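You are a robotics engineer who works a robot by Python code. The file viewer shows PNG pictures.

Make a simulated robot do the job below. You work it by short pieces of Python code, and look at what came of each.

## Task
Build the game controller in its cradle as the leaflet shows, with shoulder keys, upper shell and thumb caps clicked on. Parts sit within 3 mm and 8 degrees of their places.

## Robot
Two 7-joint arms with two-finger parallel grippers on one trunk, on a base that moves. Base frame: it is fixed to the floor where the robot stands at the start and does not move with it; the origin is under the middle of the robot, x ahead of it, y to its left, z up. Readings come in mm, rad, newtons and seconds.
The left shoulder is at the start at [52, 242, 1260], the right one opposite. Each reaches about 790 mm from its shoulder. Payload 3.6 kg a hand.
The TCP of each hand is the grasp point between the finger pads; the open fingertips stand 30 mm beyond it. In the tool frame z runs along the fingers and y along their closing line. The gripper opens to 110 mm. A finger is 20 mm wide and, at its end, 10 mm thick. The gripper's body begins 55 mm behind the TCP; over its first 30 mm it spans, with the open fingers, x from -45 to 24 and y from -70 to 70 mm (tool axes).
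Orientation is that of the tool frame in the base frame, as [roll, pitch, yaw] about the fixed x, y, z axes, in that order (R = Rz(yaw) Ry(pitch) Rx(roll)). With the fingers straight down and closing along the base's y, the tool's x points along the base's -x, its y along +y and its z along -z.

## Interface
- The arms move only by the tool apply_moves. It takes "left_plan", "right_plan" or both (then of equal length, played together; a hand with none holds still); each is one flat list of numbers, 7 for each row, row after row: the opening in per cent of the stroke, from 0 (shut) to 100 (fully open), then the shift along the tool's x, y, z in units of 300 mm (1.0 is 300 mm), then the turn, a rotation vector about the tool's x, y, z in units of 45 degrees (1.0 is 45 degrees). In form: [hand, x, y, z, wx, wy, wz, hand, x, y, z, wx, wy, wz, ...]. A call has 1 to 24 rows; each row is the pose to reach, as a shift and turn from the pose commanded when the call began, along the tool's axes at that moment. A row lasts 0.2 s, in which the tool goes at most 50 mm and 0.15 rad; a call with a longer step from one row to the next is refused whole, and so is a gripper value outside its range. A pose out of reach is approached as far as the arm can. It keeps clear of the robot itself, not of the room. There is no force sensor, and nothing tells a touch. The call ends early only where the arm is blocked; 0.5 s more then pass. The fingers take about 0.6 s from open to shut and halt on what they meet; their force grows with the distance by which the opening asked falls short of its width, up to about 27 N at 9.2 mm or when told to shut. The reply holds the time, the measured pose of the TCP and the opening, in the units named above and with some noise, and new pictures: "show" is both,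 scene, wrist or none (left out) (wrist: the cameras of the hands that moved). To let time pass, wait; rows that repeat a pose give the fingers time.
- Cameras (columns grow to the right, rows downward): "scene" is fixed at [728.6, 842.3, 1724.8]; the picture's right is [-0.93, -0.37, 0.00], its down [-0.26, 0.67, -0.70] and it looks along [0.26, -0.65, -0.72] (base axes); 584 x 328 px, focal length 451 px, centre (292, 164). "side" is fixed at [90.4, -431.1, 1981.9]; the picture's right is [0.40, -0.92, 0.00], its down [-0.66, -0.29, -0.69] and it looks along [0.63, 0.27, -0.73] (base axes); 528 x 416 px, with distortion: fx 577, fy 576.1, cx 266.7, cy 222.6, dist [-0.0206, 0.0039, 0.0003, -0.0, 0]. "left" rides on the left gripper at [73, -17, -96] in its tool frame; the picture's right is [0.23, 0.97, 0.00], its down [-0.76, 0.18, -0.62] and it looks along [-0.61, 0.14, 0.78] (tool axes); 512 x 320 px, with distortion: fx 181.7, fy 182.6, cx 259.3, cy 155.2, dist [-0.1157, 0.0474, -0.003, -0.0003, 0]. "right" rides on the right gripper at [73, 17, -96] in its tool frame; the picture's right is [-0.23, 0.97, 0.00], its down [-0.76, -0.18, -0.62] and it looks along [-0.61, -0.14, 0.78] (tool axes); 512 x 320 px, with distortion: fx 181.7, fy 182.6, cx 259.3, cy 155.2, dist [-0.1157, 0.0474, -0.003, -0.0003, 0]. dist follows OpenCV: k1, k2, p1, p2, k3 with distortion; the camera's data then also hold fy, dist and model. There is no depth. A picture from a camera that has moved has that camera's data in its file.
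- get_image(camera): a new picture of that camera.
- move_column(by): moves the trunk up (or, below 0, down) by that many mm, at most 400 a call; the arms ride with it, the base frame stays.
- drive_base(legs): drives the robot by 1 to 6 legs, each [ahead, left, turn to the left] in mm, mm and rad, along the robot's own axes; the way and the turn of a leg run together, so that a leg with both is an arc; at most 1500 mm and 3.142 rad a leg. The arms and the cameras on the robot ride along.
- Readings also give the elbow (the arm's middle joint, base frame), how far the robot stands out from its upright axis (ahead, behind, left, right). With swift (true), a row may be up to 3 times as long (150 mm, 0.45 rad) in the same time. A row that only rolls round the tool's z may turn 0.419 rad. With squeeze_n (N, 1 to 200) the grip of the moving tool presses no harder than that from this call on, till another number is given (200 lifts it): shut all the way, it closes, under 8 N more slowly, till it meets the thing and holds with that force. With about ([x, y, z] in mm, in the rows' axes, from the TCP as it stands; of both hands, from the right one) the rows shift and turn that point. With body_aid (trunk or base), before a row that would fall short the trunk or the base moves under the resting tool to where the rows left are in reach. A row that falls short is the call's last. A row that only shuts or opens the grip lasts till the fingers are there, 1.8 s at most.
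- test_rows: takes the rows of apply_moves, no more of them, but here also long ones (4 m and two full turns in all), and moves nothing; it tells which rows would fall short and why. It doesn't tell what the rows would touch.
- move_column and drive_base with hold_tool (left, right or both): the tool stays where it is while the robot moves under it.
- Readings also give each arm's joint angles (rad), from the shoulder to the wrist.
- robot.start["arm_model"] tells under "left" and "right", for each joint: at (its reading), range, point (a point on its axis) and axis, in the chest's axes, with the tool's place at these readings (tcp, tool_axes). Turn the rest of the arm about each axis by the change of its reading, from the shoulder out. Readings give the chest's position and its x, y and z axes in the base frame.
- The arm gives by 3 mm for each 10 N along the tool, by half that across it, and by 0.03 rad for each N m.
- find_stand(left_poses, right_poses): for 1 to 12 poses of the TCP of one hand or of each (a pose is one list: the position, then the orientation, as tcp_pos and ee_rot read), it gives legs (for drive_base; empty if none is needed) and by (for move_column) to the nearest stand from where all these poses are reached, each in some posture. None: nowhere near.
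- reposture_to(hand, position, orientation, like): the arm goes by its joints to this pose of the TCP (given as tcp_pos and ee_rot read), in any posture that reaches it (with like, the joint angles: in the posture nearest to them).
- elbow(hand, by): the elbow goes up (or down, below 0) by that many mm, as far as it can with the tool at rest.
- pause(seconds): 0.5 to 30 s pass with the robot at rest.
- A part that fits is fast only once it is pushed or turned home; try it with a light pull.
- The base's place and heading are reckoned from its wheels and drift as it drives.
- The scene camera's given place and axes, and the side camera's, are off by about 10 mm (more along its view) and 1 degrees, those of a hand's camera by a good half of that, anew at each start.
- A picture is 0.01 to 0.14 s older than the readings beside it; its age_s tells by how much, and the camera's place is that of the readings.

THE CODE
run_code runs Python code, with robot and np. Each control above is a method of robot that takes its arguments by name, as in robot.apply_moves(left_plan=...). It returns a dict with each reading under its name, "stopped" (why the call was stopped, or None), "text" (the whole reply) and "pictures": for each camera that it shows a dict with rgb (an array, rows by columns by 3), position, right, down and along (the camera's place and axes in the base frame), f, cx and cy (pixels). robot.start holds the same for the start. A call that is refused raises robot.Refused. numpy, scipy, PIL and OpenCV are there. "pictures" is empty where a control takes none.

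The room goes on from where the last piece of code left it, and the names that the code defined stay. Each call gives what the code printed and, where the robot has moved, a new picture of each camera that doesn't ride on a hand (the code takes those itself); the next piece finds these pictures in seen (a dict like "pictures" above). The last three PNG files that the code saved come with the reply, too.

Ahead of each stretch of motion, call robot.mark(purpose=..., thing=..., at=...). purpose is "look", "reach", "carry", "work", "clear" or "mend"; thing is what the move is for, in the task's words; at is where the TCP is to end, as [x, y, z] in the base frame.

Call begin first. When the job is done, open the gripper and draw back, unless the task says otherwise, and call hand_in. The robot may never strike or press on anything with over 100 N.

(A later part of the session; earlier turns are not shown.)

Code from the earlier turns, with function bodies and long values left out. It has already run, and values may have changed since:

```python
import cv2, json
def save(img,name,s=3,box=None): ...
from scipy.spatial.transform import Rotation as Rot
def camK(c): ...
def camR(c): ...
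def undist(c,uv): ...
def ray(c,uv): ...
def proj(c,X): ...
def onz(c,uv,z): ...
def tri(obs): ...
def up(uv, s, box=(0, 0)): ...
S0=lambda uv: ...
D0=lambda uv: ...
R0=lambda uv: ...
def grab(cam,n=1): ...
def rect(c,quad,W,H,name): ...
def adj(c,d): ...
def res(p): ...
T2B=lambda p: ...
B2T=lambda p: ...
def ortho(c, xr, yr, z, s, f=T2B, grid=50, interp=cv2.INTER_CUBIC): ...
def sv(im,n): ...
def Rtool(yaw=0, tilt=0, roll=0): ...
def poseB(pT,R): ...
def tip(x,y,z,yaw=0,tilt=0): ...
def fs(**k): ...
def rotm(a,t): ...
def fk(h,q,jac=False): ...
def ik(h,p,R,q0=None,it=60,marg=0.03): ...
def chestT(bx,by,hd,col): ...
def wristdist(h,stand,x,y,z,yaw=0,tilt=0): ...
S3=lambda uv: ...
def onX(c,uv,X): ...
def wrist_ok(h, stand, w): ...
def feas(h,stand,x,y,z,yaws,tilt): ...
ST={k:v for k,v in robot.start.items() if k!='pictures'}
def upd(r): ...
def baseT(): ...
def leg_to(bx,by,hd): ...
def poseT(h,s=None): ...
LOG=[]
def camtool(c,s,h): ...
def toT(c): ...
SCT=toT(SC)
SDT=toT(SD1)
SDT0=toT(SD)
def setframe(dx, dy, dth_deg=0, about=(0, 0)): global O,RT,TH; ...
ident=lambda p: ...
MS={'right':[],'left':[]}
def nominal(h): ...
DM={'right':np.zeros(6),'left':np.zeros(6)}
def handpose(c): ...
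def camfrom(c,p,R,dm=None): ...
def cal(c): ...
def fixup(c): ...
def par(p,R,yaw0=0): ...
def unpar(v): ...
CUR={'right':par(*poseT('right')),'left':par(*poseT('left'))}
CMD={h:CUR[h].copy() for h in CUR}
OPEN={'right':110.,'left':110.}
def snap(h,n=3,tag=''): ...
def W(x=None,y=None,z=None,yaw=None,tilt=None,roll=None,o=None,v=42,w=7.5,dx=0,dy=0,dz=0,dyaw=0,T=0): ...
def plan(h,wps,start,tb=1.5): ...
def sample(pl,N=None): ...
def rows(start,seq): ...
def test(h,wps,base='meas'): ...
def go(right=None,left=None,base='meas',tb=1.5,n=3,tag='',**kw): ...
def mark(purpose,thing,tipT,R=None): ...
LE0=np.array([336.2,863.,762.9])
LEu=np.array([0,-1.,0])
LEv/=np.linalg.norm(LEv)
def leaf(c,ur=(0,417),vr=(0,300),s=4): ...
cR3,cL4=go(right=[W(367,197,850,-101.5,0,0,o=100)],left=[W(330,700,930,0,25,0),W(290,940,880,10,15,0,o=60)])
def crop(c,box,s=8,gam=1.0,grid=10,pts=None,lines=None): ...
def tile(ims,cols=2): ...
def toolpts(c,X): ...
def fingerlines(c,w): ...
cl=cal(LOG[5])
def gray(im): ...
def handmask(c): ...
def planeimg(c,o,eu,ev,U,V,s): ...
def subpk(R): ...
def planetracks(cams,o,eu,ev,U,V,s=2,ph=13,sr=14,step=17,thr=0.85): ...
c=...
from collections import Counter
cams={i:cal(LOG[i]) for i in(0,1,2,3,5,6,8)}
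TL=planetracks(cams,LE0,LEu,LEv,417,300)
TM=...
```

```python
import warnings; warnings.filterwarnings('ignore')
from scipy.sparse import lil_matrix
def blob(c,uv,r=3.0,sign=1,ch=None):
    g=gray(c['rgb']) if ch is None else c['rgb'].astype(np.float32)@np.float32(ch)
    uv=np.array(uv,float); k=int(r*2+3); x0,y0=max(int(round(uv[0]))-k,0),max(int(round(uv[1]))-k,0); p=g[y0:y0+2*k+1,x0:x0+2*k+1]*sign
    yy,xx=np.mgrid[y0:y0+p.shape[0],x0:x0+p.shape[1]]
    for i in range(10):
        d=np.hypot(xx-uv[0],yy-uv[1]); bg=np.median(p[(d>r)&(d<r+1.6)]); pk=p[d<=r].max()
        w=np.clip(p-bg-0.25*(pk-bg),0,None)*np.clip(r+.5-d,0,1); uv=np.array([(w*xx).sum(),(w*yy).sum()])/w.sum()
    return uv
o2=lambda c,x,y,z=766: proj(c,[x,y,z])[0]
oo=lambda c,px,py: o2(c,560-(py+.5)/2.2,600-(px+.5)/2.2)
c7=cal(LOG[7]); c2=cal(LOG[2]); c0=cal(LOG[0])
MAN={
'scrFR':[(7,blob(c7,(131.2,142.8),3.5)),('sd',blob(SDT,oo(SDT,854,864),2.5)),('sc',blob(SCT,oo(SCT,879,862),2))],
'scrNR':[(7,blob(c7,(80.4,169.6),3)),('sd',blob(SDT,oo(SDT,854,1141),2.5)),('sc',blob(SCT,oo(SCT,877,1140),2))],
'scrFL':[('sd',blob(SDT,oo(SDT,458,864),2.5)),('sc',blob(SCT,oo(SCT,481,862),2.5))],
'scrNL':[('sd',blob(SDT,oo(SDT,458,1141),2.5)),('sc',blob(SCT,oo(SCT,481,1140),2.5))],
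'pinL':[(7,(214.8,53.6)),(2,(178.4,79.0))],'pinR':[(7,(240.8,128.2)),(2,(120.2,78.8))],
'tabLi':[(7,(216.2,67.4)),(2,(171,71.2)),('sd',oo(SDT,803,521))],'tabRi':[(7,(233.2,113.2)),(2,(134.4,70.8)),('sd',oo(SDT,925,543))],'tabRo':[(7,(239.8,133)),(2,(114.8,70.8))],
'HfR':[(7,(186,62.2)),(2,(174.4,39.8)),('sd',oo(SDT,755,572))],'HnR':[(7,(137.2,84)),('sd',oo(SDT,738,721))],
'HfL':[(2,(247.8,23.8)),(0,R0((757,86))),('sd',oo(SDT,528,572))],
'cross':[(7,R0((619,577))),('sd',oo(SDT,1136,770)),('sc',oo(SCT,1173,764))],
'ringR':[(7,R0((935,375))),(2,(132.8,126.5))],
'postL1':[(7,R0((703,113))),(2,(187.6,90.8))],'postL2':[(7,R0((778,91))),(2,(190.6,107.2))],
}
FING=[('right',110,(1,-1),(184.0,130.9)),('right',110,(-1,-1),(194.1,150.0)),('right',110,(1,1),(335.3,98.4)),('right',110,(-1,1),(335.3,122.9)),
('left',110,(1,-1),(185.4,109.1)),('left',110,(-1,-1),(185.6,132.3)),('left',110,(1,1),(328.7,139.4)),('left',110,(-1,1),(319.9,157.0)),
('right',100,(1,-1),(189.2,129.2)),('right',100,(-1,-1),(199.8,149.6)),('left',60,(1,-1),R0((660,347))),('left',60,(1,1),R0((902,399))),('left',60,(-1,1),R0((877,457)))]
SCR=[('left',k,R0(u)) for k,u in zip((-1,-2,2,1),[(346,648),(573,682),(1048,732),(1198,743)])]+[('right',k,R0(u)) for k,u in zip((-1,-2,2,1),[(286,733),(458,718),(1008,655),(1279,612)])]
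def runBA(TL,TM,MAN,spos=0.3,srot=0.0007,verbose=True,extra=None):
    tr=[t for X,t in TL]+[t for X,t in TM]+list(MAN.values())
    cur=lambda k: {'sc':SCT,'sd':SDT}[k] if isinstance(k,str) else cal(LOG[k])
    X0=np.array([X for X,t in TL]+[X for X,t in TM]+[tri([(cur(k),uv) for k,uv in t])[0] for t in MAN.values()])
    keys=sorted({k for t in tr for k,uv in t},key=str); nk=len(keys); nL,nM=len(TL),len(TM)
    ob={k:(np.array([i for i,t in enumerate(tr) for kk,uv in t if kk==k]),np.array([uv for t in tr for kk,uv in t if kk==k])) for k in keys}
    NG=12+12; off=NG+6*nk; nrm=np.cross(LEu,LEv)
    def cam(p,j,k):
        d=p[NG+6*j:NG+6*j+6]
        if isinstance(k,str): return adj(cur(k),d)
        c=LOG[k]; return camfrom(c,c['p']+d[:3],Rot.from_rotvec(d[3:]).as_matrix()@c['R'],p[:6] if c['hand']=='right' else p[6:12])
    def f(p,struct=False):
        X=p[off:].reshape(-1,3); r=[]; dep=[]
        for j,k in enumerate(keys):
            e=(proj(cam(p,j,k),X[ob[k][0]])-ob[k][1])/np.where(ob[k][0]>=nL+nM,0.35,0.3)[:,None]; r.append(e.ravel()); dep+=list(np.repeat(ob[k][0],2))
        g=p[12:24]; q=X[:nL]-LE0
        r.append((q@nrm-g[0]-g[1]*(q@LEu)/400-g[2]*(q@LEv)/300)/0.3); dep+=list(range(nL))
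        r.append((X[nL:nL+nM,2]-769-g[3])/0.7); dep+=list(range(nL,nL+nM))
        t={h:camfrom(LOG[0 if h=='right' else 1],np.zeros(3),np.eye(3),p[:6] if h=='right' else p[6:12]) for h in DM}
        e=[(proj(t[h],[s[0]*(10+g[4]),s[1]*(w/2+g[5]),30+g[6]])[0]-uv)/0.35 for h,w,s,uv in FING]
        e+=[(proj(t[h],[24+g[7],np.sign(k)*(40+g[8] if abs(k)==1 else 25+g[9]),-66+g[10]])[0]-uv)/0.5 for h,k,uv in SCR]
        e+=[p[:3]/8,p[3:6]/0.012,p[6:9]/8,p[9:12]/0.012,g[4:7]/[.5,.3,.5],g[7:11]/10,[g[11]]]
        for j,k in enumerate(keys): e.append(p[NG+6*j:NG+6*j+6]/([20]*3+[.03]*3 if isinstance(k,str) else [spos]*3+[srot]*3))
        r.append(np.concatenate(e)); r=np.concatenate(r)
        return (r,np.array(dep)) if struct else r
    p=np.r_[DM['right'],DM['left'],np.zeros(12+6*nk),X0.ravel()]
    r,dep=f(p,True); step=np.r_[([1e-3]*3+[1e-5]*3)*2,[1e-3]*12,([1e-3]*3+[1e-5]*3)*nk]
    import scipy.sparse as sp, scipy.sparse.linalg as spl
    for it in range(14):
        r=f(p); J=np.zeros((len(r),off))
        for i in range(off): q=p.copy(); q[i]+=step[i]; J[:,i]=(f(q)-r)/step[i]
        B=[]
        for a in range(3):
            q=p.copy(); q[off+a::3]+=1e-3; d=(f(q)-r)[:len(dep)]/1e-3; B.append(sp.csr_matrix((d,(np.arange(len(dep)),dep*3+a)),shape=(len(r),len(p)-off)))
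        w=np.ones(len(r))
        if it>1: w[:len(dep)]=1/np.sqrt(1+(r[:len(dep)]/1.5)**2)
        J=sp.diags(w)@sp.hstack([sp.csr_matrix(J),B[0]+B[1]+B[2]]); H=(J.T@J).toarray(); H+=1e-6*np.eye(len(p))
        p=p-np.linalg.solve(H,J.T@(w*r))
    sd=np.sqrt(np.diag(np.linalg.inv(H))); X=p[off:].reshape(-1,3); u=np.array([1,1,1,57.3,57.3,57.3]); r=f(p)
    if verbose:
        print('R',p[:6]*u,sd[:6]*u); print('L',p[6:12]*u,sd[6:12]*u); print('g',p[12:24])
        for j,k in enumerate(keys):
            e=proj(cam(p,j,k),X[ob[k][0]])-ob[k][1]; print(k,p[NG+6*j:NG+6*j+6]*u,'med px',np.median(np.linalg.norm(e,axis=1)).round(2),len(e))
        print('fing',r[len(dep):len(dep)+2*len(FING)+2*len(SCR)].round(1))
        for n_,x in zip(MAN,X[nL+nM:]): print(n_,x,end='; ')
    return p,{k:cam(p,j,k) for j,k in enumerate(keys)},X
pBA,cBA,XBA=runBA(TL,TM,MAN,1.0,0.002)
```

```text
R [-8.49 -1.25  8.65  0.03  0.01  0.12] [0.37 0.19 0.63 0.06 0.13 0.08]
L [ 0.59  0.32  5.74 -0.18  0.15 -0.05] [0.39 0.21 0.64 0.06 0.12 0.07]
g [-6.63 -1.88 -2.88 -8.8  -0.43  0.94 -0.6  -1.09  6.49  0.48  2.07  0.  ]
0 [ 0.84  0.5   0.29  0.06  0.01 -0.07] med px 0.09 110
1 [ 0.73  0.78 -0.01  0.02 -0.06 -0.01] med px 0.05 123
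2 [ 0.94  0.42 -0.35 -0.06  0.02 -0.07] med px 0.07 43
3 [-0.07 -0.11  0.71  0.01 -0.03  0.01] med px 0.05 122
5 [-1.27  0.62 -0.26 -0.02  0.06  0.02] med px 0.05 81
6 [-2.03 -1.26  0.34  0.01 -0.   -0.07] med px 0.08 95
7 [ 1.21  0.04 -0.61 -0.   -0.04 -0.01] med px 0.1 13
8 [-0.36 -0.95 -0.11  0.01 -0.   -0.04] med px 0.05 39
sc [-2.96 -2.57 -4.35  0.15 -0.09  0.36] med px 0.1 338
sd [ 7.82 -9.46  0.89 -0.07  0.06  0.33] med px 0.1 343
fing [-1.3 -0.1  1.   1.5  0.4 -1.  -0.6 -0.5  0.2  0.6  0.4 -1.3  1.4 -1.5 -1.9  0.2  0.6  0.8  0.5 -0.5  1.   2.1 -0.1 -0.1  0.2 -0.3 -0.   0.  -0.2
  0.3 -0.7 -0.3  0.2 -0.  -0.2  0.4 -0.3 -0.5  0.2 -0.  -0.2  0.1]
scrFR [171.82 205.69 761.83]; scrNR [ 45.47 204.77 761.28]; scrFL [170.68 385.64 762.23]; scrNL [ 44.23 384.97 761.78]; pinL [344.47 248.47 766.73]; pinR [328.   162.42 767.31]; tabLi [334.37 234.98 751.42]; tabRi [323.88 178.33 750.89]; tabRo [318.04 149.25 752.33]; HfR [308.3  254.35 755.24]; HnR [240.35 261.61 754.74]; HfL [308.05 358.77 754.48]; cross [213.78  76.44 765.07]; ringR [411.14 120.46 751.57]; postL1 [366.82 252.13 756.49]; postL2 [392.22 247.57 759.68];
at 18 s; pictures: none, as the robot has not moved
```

```python
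def takeBA(p,cs,X,nL):
    global SCT,SDT,SDT0,LE0
    DM['right']=p[:6].copy(); DM['left']=p[6:12].copy()
    for k in('position','right','down','along'): SCT[k]=cs['sc'][k]; SDT[k]=cs['sd'][k]; SDT0[k]=cs['sd'][k]
takeBA(pBA,cBA,XBA,len(TL))
XL=XBA[:len(TL)]; cen=XL.mean(0); nn=np.linalg.svd(XL-cen)[2][2]; nn*=np.sign(nn[2])
LEu2=LEu-nn*(nn@LEu); LEu2/=np.linalg.norm(LEu2); LEv2=np.cross(nn,LEu2); LEv2*=np.sign(LEv2[2]); LE02=LE0+np.array([3,-5,-10.]); LE02-=nn*(nn@(LE02-cen))
LE0,LEu,LEv=LE02,LEu2,LEv2; print(LE0,LEu*100,LEv*100)
cams={i:cBA[i] for i in(0,1,2,3,5,6,8)}; cams['sc']=SCT; cams['sd']=SDT0
TL=planetracks(cams,LE0,LEu,LEv,417,300,sr=3,ph=11,step=16,thr=0.88)
TM=planetracks({k:cams[k] for k in(1,3,8,'sc','sd')},np.array([25,930,760.2]),np.array([0,-1.,0]),np.array([1.,0,0]),330,295,thr=0.8,sr=3)
pBA,cBA,XBA=runBA(TL,TM,MAN,1.0,0.002); takeBA(pBA,cBA,XBA,len(TL))
ZT=750.
sv(tile([ortho(cBA[7],(300,470),(90,290),762,4.5,ident,20),ortho(cBA[2],(300,470),(90,290),762,4.5,ident,20)],2),'a.png')
```

```text
[338.4  858.   753.36] [   0.41 -100.     -0.23] [49.7  -0.   86.78]
R [-8.51 -1.33  8.6   0.01  0.02  0.1 ] [0.37 0.2  0.64 0.06 0.13 0.08]
L [ 0.55  0.38  5.69 -0.15  0.17 -0.05] [0.39 0.21 0.64 0.06 0.12 0.07]
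g [ 0.24 -0.09 -0.22 -8.74 -0.44  0.94 -0.63 -1.01  6.37  0.41  1.98  0.  ]
0 [ 1.08  0.45  0.2   0.06  0.02 -0.06] med px 0.07 94
1 [ 0.7   0.78 -0.1   0.02 -0.07 -0.01] med px 0.05 123
2 [ 0.95  0.3  -0.15 -0.06  0.02 -0.08] med px 0.06 35
3 [-0.08 -0.09  0.66  0.   -0.03  0.01] med px 0.05 126
5 [-1.3   0.77 -0.29 -0.05  0.07  0.02] med px 0.04 95
6 [-2.24 -1.18  0.47 -0.01 -0.03 -0.08] med px 0.05 111
7 [ 1.17  0.01 -0.48 -0.01 -0.03 -0.  ] med px 0.1 13
8 [-0.3  -1.05 -0.31 -0.    0.01 -0.04] med px 0.05 35
sc [-0.41  0.77 -1.36 -0.06 -0.04  0.  ] med px 0.09 349
sd [ 1.44  0.23  0.65 -0.02  0.03  0.04] med px 0.09 361
fing [-1.2 -0.1  1.   1.5  0.4 -1.  -0.6 -0.5  0.2  0.5  0.4 -1.4  1.4 -1.4 -1.9  0.2  0.7  0.8  0.5 -0.5  1.   2.1 -0.1 -0.   0.2 -0.3  0.  -0.1 -0.2
  0.2 -0.8 -0.2  0.1  0.2 -0.3  0.4 -0.3 -0.5  0.2 -0.  -0.3  0. ]
scrFR [172.08 205.67 762.19]; scrNR [ 45.77 204.7  761.54]; scrFL [170.83 385.62 762.45]; scrNL [ 44.43 384.95 761.92]; pinL [344.44 248.45 766.98]; pinR [328.   162.41 767.51]; tabLi [334.38 234.98 751.78]; tabRi [323.91 178.38 751.24]; tabRo [318.04 149.24 752.51]; HfR [308.38 254.33 755.68]; HnR [240.51 261.54 755.15]; HfL [308.1  358.73 754.84]; cross [214.02  76.53 765.44]; ringR [411.14 120.43 751.68]; postL1 [366.77 252.12 756.74]; postL2 [392.17 247.57 759.93];
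at 18 s; pictures: a.png
```

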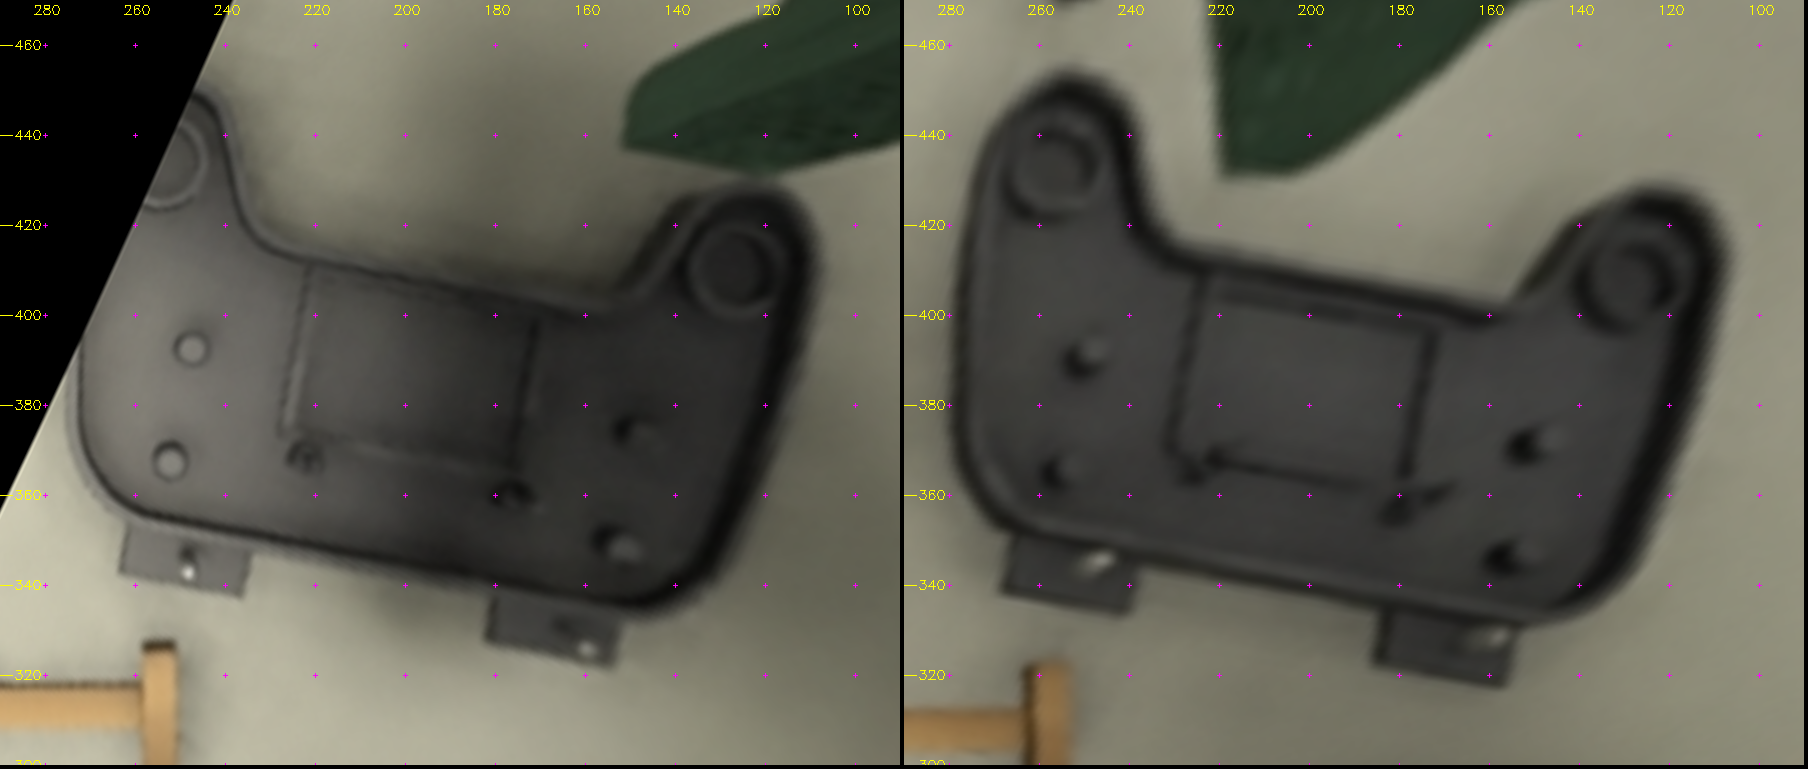

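```python
mark('reach','lower shell',[376.5,197.7,756])
cR4=go(right=[W(376.0,197.7,800,-100.8,0,0,o=86,v=30),W(z=757,v=18)])
cL=snap('left',1); print(LOG[8]['par'],cL['par'])
sv(crop(cR4,(100,0,420,215),4,0.6),'a.png')
```

```text
right #9 t=19.9 rows=6 at [ 373.37  198.15  758.4  -100.84    0.2    -0.08] err [-2.63  0.45  1.4  -0.04  0.2  -0.08] open 86.2 q [ 1.67  0.92 -1.81  1.34 -1.99  1.46 -1.25] chz 1111.4
[290.1  937.81 879.67   9.87  15.34  -0.15] [290.09 937.81 879.66   9.87  15.33  -0.15]
at 20 s; pictures: scene, side, a.png
```

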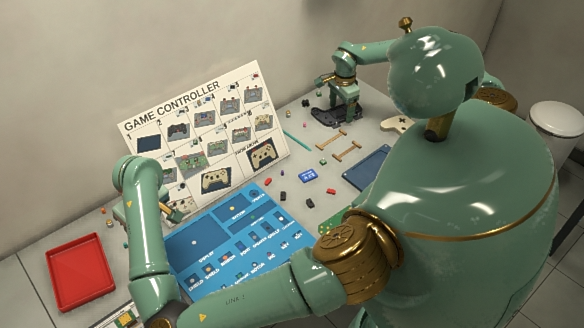

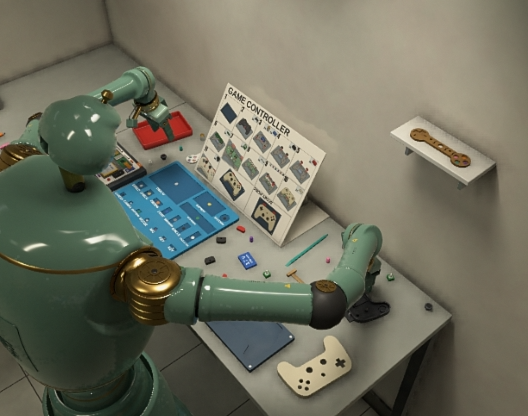

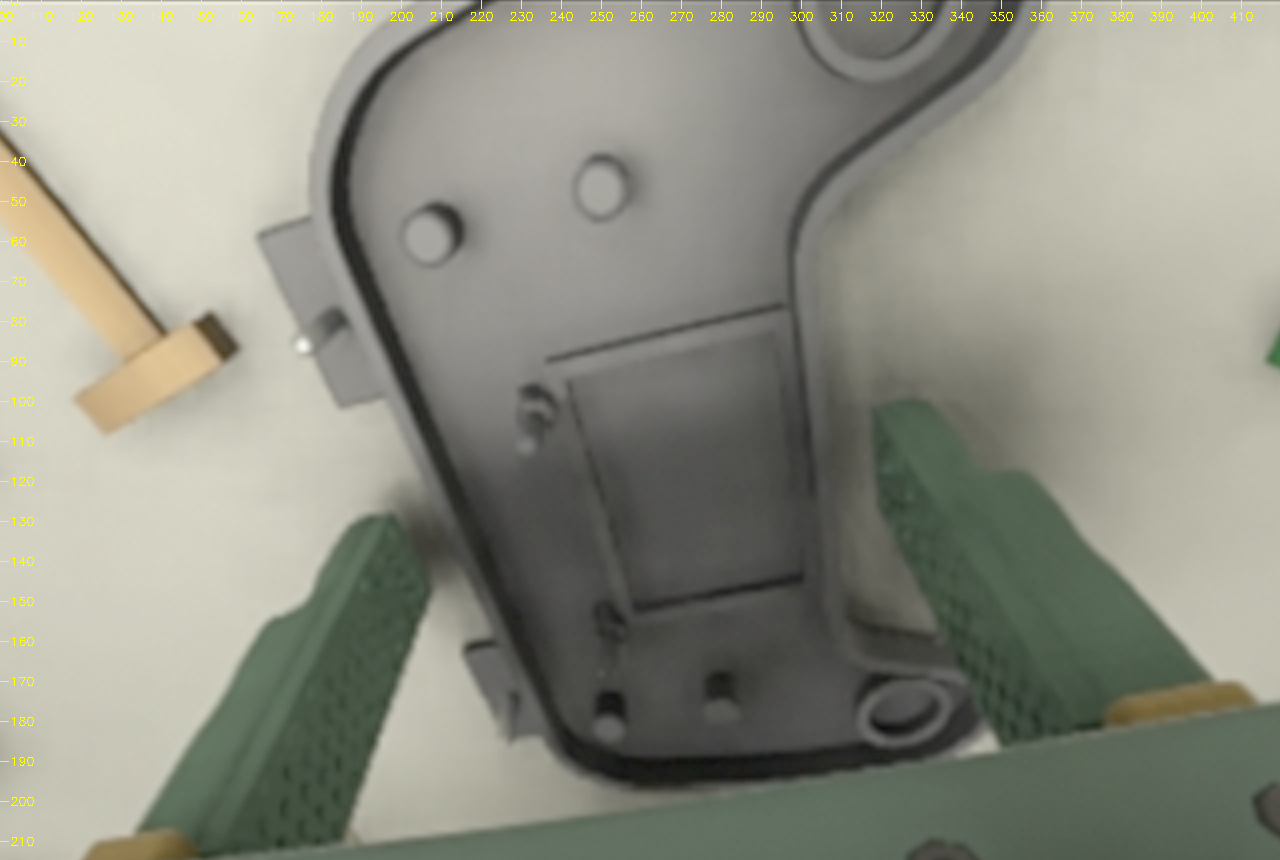

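```python
for h in MS: print(h,np.array([p for p,R in MS[h]]).T)
c9=cal(LOG[9]); C4=lambda x,y: up((x,y),4,(100,0))
MAN['pinL'].append((9,blob(c9,C4(303,344),2.5))); MAN['tabLi'].append((9,C4(339,409))); MAN['tabRi'].append((9,C4(462,646)))
MAN['HfR'].append((9,C4(147,383))); MAN['postL1']=[(7,R0((702,114))),(9,C4(428,237))]; MAN['postL2']=[(7,R0((778,92))),(9,C4(601,190))]
MAN['ringR']=[(7,R0((935,375))),(9,C4(905,711))]; MAN['tabLo']=[(9,C4(256,235)),(7,R0((620,115))),(2,(190.4,71.3))]
pBA,cBA,XBA=runBA(TL,TM,MAN,1.0,0.002)
sv(tile([ortho(cBA[9],(310,450),(100,290),z,5,ident,10) for z in(752,761.5)],2),'a.png')
```

```text
right [[ 73.48  72.53  74.22  71.45  72.96]
 [ 17.73  17.23  16.84  16.51  15.93]
 [-97.02 -95.14 -97.09 -95.35 -96.12]]
left [[ 71.33  73.04  70.63  71.5   71.73]
 [-17.93 -17.96 -19.07 -17.11 -15.8 ]
 [-95.65 -96.96 -95.89 -93.63 -95.46]]
R [-8.47 -1.3   8.31  0.01  0.07  0.11] [0.37 0.19 0.62 0.06 0.12 0.08]
L [ 0.61  0.39  5.38 -0.14  0.21 -0.04] [0.38 0.21 0.63 0.06 0.12 0.07]
g [ 0.85  0.07 -0.46 -8.18 -0.42  1.03 -0.63 -1.    6.43  0.44  1.75  0.  ]
0 [ 0.88  0.54  0.12  0.05  0.02 -0.07] med px 0.07 94
1 [ 0.72  0.75 -0.09  0.02 -0.07 -0.02] med px 0.05 123
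2 [ 0.56  0.24 -0.05 -0.05  0.02 -0.09] med px 0.07 33
3 [-0.06 -0.11  0.66  0.01 -0.02  0.  ] med px 0.05 126
5 [-1.33  0.67 -0.18 -0.06  0.07  0.02] med px 0.04 95
6 [-2.33 -1.2   0.57 -0.02 -0.03 -0.08] med px 0.05 111
7 [ 0.6   0.28  0.39  0.01 -0.02  0.02] med px 0.13 14
8 [-0.31 -1.23 -0.26 -0.01  0.01 -0.04] med px 0.05 35
9 [ 1.28  0.05 -1.16 -0.02 -0.01 -0.01] med px 0.06 8
sc [ 0.91  0.26  0.06 -0.02  0.04 -0.03] med px 0.09 349
sd [ 0.6   1.09  0.18 -0.01  0.05 -0.02] med px 0.09 361
fing [-1.1 -0.1  1.1  1.6  0.3 -0.9 -0.7 -0.4  0.3  0.5  0.5 -1.4  1.4 -1.4 -1.9  0.2  0.7  0.8  0.5 -0.5  0.9  2.1  0.  -0.   0.4 -0.3  0.  -0.1 -0.3
  0.2 -0.9 -0.2  0.1  0.1 -0.3  0.5 -0.3 -0.5  0.2 -0.  -0.3  0. ]
scrFR [171.36 205.99 763.08]; scrNR [ 45.2  205.04 762.55]; scrFL [170.31 385.78 763.07]; scrNL [ 44.02 385.17 762.62]; pinL [343.69 248.92 768.53]; pinR [327.27 162.55 767.97]; tabLi [333.66 235.45 752.72]; tabRi [323.2  178.55 751.61]; tabRo [317.29 149.35 752.95]; HfR [307.63 254.71 756.38]; HnR [239.72 261.96 755.94]; HfL [307.45 358.76 755.48]; cross [213.36  76.81 766.19]; ringR [410.32 124.88 758.83]; postL1 [366.21 252.73 759.81]; postL2 [391.68 247.53 757.91]; tabLo [339.59 264.49 752.97];
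at 20 s; pictures: a.png
```

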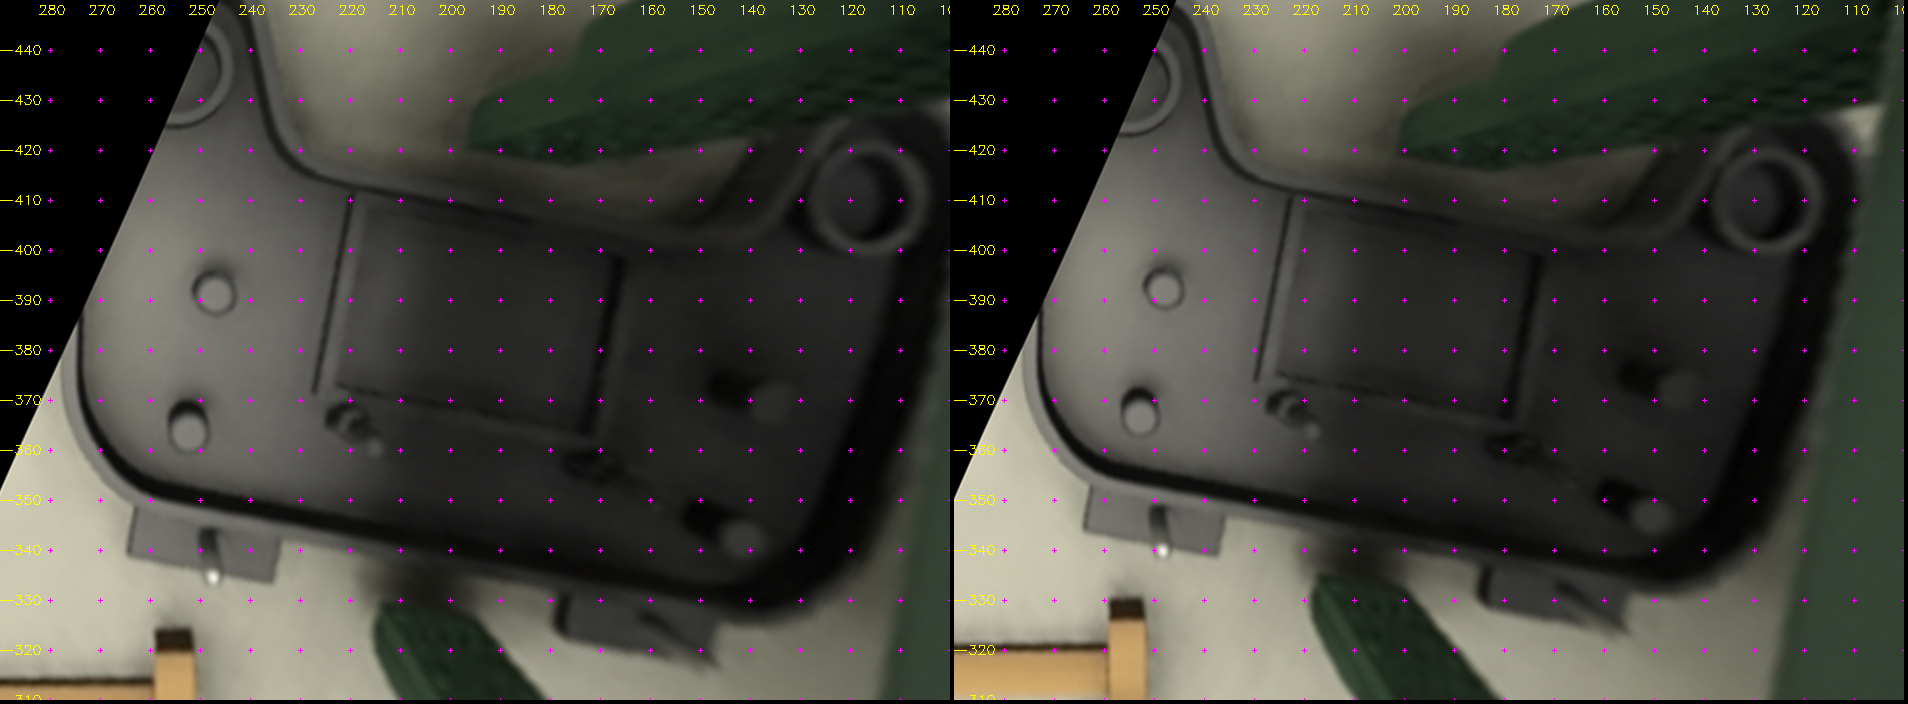

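```python
takeBA(pBA,cBA,XBA,len(TL)); SHELL0={n:x for n,x in zip(MAN,XBA[len(TL)+len(TM):])}
RD=[]
def upd(r):
    for k,v in r.items():
        if k!='pictures': ST[k]=v
    RD.append(dict(ST))
    if r.get('stopped'): print('STOPPED:',r['stopped'])
    return r
def grip(h,mm,sq=None,n=3):
    kw={} if sq is None else {'squeeze_n':sq}
    r=upd(robot.apply_moves(**{h+'_plan':[float(mm/1.1),0,0,0,0,0,0]},**kw)); OPEN[h]=mm
    c=snap(h,n); print('%s #%d t=%.1f grip ->'%(h,c['id'],ST['clock']),ST[h+'_opening'],'at',np.round(CUR[h],2),'vs cmd',np.round(CUR[h]-CMD[h],2)); return c
c=go(right=[W(dx=1.2,dz=-2.8,o=74,T=1)],tb=0.8)
c=grip('right',0,22)
sv(crop(c,(100,0,420,215),4,0.6),'a.png')
```

```text
right #11 t=20.8 rows=2 at [ 376.7   198.24  754.69 -100.95    0.24   -0.17] err [ 2.13  0.08 -0.92 -0.11  0.05 -0.09] open 74.4 q [ 1.67  0.91 -1.81  1.32 -1.99  1.46 -1.25] chz 1111.4
right #12 t=21.5 grip -> 69.1 at [ 375.58  196.72  756.3  -100.99   -0.02   -0.  ] vs cmd [ 1.02 -1.44  0.7  -0.15 -0.21  0.08]
at 21 s; pictures: scene, side, a.png
```

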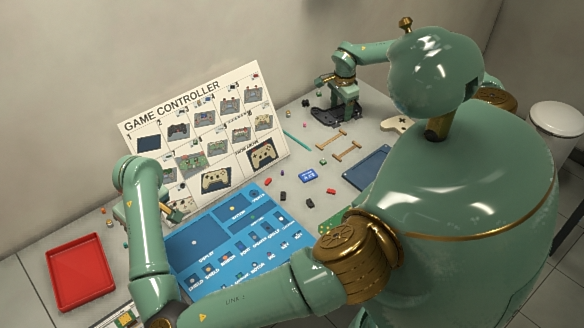

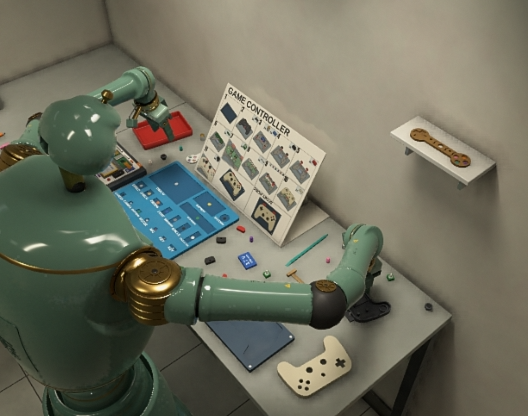

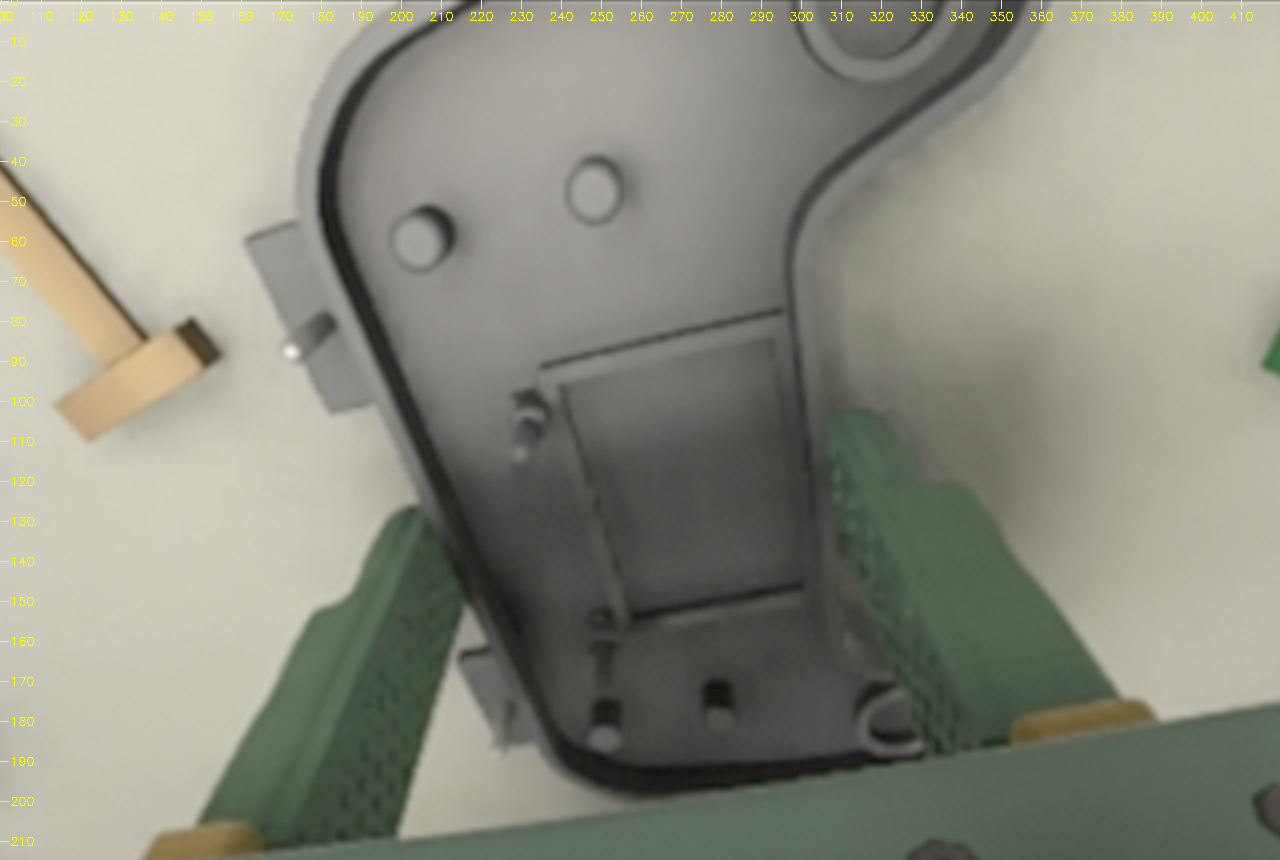

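```python
def shift(a,b,box,sr=8):
    x0,y0,x1,y1=box; t=gray(a['rgb'])[y0:y1,x0:x1]; X0,Y0=max(x0-sr,0),max(y0-sr,0)
    v,x,y=subpk(cv2.matchTemplate(gray(b['rgb'])[Y0:y1+sr,X0:x1+sr],t,cv2.TM_CCOEFF_NORMED)); return np.array([x+X0-x0,y+Y0-y0]),v
for a,b in((9,11),(11,12)):
    A,B=cal(LOG[a]),cal(LOG[b])
    for box,X in(((108,74,160,114),[307.6,254.7,756]),((408,62,455,110),[495,178,758]),((30,118,85,160),[239.7,262,756])):
        print(a,b,shift(A,B,box),'pred',proj(B,X)-proj(A,X),proj(A,X))
for r in RD: print(r['left_tcp_pos'],r['right_tcp_pos'],r['right_ee_rot'],r['right_joint angles'])
```

```text
9 11 (array([-4.71,  2.08], dtype=float32), 0.9868518114089966) pred [[-6.03  4.31]] [[138.81  93.74]]
9 11 (array([-1.02,  2.04], dtype=float32), 0.9957346320152283) pred [[-1.11  3.77]] [[434.37  86.31]]
9 11 (array([-5.14,  2.11], dtype=float32), 0.9967923760414124) pred [[-6.39  4.1 ]] [[ 70.45 121.28]]
11 12 (array([-0.16, -0.69], dtype=float32), 0.9895094633102417) pred [[ 0.72 -3.41]] [[132.78  98.05]]
11 12 (array([ 0.02, -0.75], dtype=float32), 0.9940264225006104) pred [[ 0.06 -3.97]] [[433.26  90.08]]
11 12 (array([-0.82, -0.68], dtype=float32), 0.992789089679718) pred [[ 0.44 -2.87]] [[ 64.06 125.38]]
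[1249.0, 421.1, 909.1] [998.6, -277.5, 785.5] [-3.138, 0.004, 0.906] [1.667, 0.909, -1.806, 1.323, -1.986, 1.456, -1.255]
[1249.0, 421.0, 909.2] [998.3, -277.7, 785.8] [-3.138, 0.0, 0.905] [1.667, 0.913, -1.805, 1.326, -1.984, 1.454, -1.257]
at 21 s; pictures: none, as the robot has not moved
```

```python
EST={'right':np.array([376.0,197.9,754.9,-100.9,0.08,-0.05]),'left':np.array([290.0,938.5,879.7,9.9,15.2,-0.1])}
VAR={h:np.array([.25]*3+[.004]*3) for h in EST}; MV=np.array([.75]*3+[.015]*3)
def measures(h,c):
    return [par(c['pm'],c['Rm'],EST[h][3]),par(*poseT(h),EST[h][3])]
def snap(h,n=3,tag='',fuse=False):
    c=grab(h,n); c.pop('rs'); c['hand']=h; c['st']=dict(ST); c['tag']=tag; c['id']=len(LOG); LOG.append(c); fixup(c)
    c['pm'],c['Rm']=c['p'],c['R']; c['open']=ST[h+'_opening']; ms=measures(h,c); c['dev']=np.mean(ms,0)-EST[h]; c['pred']=EST[h].copy()
    if fuse:
        for m in ms:
            K=VAR[h]/(VAR[h]+MV); EST[h]=EST[h]+K*(m-EST[h]); VAR[h]=VAR[h]*(1-K)
    c['par']=EST[h].copy(); c['p'],c['R']=unpar(EST[h]); CUR[h]=EST[h]; CMD[h]=EST[h]
    return cal(c)
def go(right=None,left=None,tb=1.5,n=3,tag='',fuse=True,**kw):
    hs={h:w for h,w in(('right',right),('left',left)) if w}
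    s={h:EST[h].copy() for h in hs}
    pls={h:plan(h,hs[h],s[h],tb) for h in hs}; N=max(len(sample(p)) for p in pls.values())
    seq={h:sample(pls[h],N) for h in hs}
    k=int(np.ceil(N/24)); cuts=np.linspace(0,N,k+1).round().astype(int); stop=False
    for a,b in zip(cuts[:-1],cuts[1:]):
        r=upd(robot.apply_moves(**{h+'_plan':rows(s[h],seq[h][a:b]) for h in hs},**kw))
        for h in hs:
            e=seq[h][b-1][:6]; d=np.linalg.norm(e[:3]-s[h][:3])+3*np.linalg.norm(e[3:]-s[h][3:])
            VAR[h]=VAR[h]+np.array([(0.05+0.002*d)**2]*3+[(0.01+0.0003*d)**2]*3)
            s[h]=e.copy(); EST[h]=e.copy(); OPEN[h]=seq[h][b-1][6]
        if r.get('stopped'):
            print(r['text']); stop=True
            for h in hs: VAR[h]=VAR[h]+1e4
            break
    cs=[]
    for h in hs:
        c=snap(h,n,tag,fuse or stop); cs.append(c)
        print('%s #%d t=%.1f rows=%d est'%(h,c['id'],ST['clock'],N),np.round(EST[h],2),'meas-pred',np.round(c['dev'],2),'open',ST[h+'_opening'],'q',np.round(ST[h+'_joint angles'],2),'chz',ST['chest position'][2])
    return cs[0] if len(cs)==1 else cs
def grip(h,mm,sq=None,n=3):
    kw={} if sq is None else {'squeeze_n':sq}
    r=upd(robot.apply_moves(**{h+'_plan':[float(mm/1.1),0,0,0,0,0,0]},**kw)); OPEN[h]=mm
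    c=snap(h,n); print('%s #%d t=%.1f grip ->'%(h,c['id'],ST['clock']),ST[h+'_opening'],'meas-pred',np.round(c['dev'],2)); return c
def test(h,wps):
    s=EST[h]; seq=sample(plan(h,wps,s))
    if len(seq)>24: seq=seq[np.unique(np.linspace(0,len(seq)-1,24).round().astype(int))]
    r=robot.test_rows(**{h+'_plan':rows(s,seq)}); print(h,len(seq),r['text']); return r
def frame(x,y,yaw,z=0):
    Rz=Rot.from_euler('z',yaw,degrees=True).as_matrix(); t=np.array([x,y,z],float)
    f=lambda p: np.array(p,float)@Rz.T+t
    f.inv=lambda p:(np.array(p,float)-t)@Rz; f.a=(x,y,yaw,z); return f
FS0=frame(375.8,198.0,169.2); FC=frame(107.7,295.5,0.37)
for n_ in('pinL','pinR','tabLi','tabRi','tabRo','tabLo','ringR','postL1','postL2'): print(n_,FS0.inv(SHELL0[n_]))
sv(tile([ortho(cBA[9],(-75,60),(-95,95),759.5,4.5,FS0,10),ortho(cBA[7],(-75,60),(-95,95),759.5,4.5,FS0,10),
 ortho(SDT,(-75,75),(-100,100),761.5,4.3,FC,10),ortho(cBA[7],(-75,75),(-100,100),761.5,4.3,FC,10)],2),'a.png')
```

```text
pinL [ 41.08 -44.01 768.53]
pinR [ 41.03  43.92 767.97]
tabLi [ 48.42 -28.89 752.72]
tabRi [ 48.02  28.96 751.61]
tabRo [ 48.35  58.75 752.95]
tabLo [ 48.02 -58.52 752.97]
ringR [-47.61  65.35 758.83]
postL1 [ 19.67 -51.96 759.81]
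postL2 [ -6.32 -51.63 757.91]
at 21 s; pictures: a.png
```

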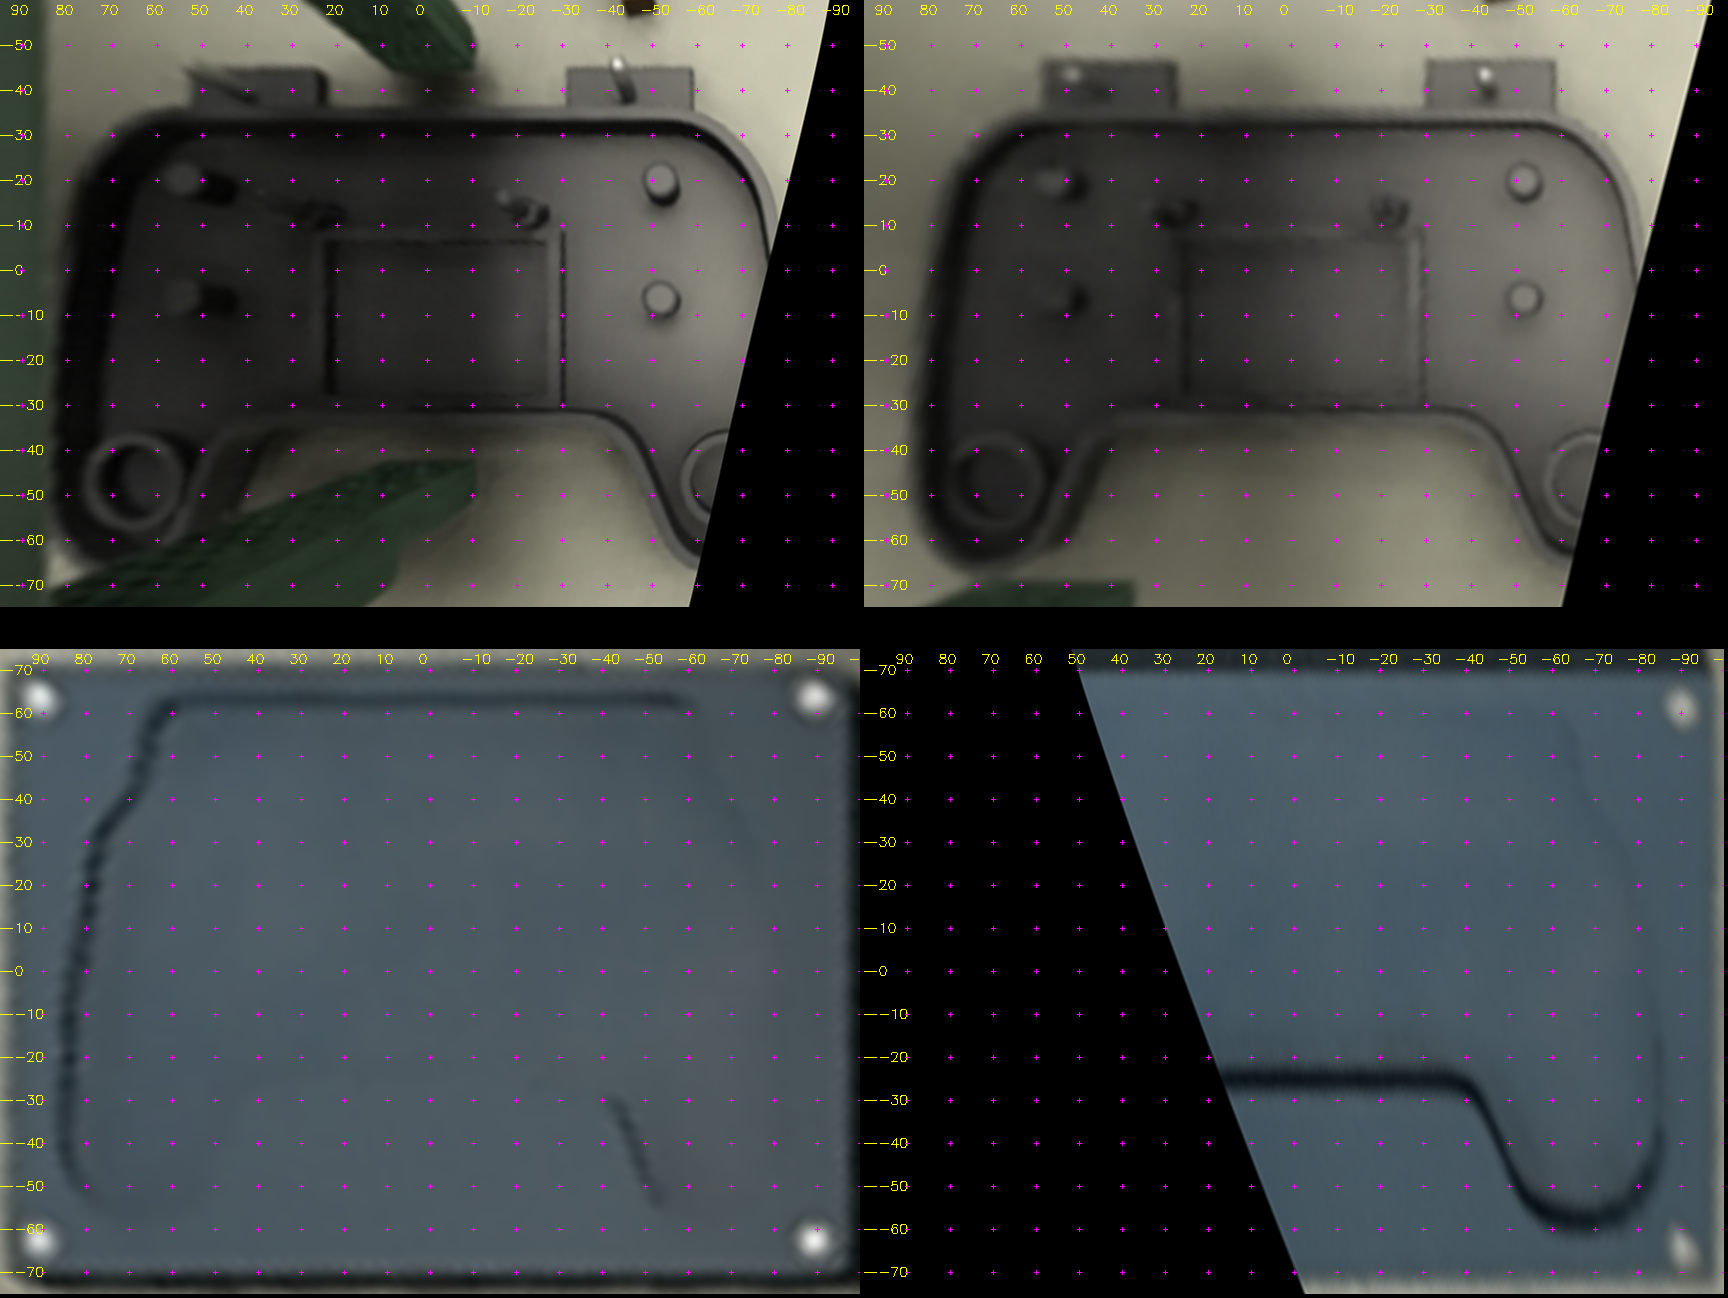

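```python
def column(by,hold=None,snaps=('right','left')):
    kw={'hold_tool':hold} if hold else {}
    z0=ST['chest position'][2]
    r=upd(robot.move_column(by=by,**kw)); out={}
    for h in EST:
        if hold not in(h,'both'): EST[h]=EST[h]+[0,0,by,0,0,0]; VAR[h]=VAR[h]+[1,1,3,.01,.01,.01]
        else: VAR[h]=VAR[h]+[1,1,1,.01,.01,.01]
        c=snap(h,3 if h in snaps else 1,fuse=True); out[h]=c; print(h,'#%d'%c['id'],np.round(EST[h],2),'meas-pred',np.round(c['dev'],2),'open',ST[h+'_opening'])
    print('t',ST['clock'],'chest',B2T(ST['chest position']),'base',np.round(baseT(),1)); return out
mark('carry','lower shell',[117,295.6,790])
cs=column(100,'left')
test('right',[W(250,260,830,-185,0,0),W(116.9,295.6,800,-269.6),W(z=762)])
sv(crop(cs['right'],(0,0,512,230),3,0.6),'a.png')
```

```text
right #13 [ 376.6   198.4   855.22 -100.91    0.05   -0.11] meas-pred [ 0.78  0.65  0.36 -0.01 -0.05 -0.09] open 69.1
left #14 [289.91 936.89 879.62   9.87  15.29  -0.13] meas-pred [-0.12 -2.09 -0.1  -0.05  0.13 -0.05] open 60.0
t 23.7 chest [-188.35  517.68 1208.7 ] base [-235.8  511.1    7.1]
right 24 every row is in reach
at 24 s; pictures: scene, side, a.png
```

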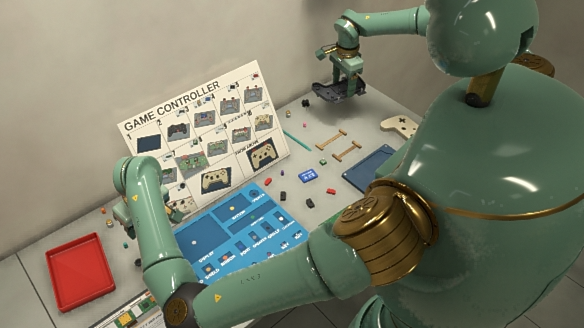

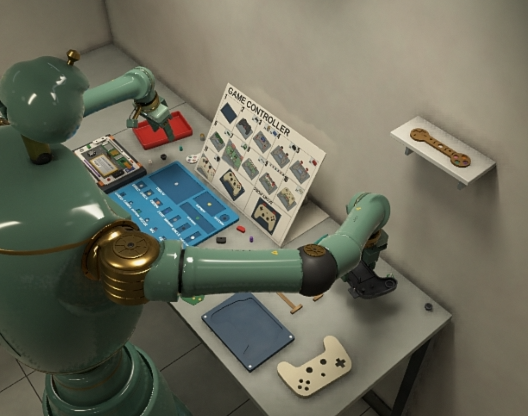

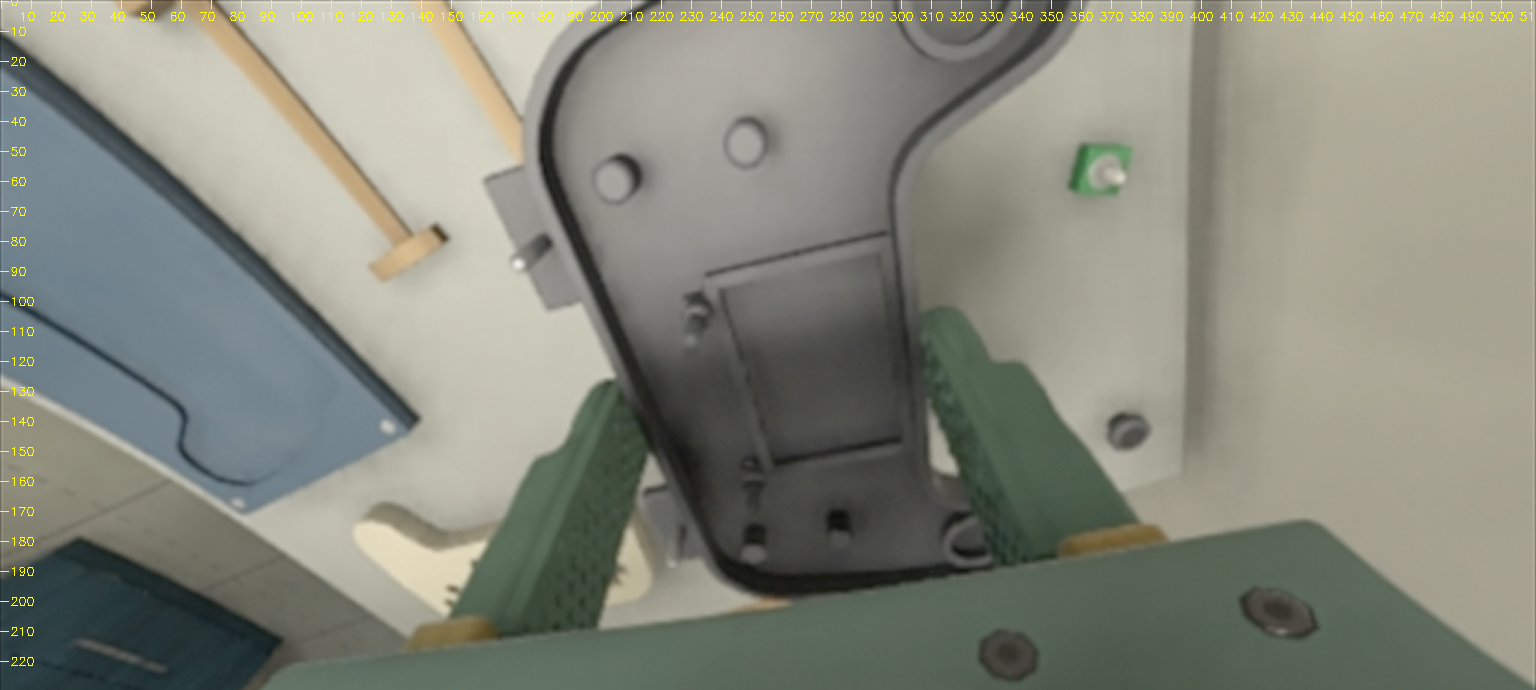

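```python
SCRW=np.array([[63.1,-90,762.9],[-63.1,-90,762.9],[63.1,90,762.9],[-63.1,90,762.9]])
def virt(h,v,open_=None,base=None):
    c=dict(base or [c for c in LOG if c['hand']==h][-1]); c['p'],c['R']=unpar(v)
    if open_ is not None: c['open']=open_
    return cal(c)
base=LOG[13]; ims=[]
for v in ([215,275,830,-269.6,0,0],[170,275,830,-269.6,0,0],[116.9,295.6,790,-269.6,0,0],[116.9,295.6,764,-269.6,0,0]):
    c=virt('right',v); ims.append(crop(c,(0,0,512,230),1,0.6,0,pts=proj(c,FC(SCRW)),lines=[proj(c,FC([[x,y,762] for x,y in np.r_[np.linspace((72,98),(72,-98),9),np.linspace((-72,-98),(-72,98),9),[(72,98)]]]))]))
sv(tile(ims),'a.png')
```

```text
at 24 s; pictures: a.png
```

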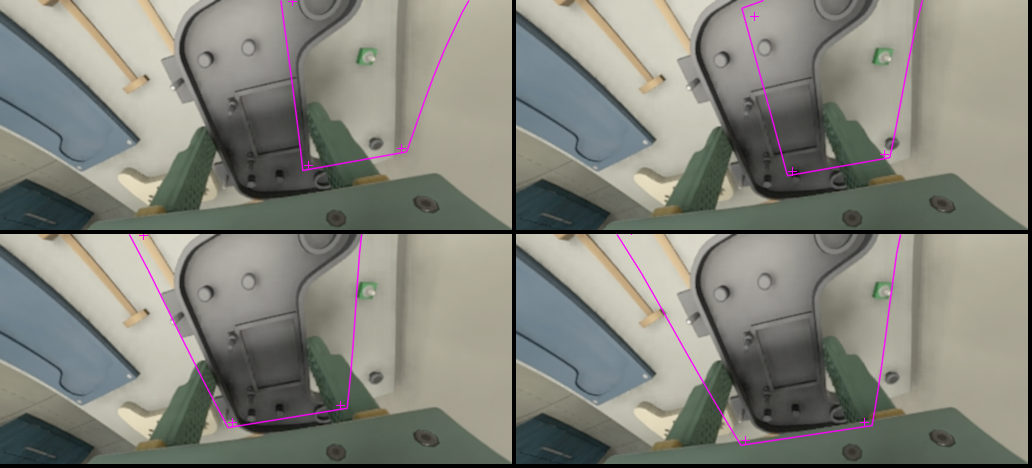

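```python
c=go(right=[W(185,280,822,-269.6,0,0,w=8.2)])
sv(crop(c,(0,0,512,230),3,0.6,pts=proj(c,FC(SCRW))),'a.png'); sv(ortho(c,(-85,85),(-110,110),762.5,5,FC,10),'b.png')
```

```text
right #15 t=28.7 rows=23 est [ 185.81  280.13  821.93 -269.36    0.06   -0.01] meas-pred [ 0.93  0.16 -0.08  0.27  0.07 -0.01] open 69.1 q [ 1.08  1.06 -1.4   2.03 -2.5   1.64  2.17] chz 1212.8
at 29 s; pictures: scene, side, a.png, b.png
```

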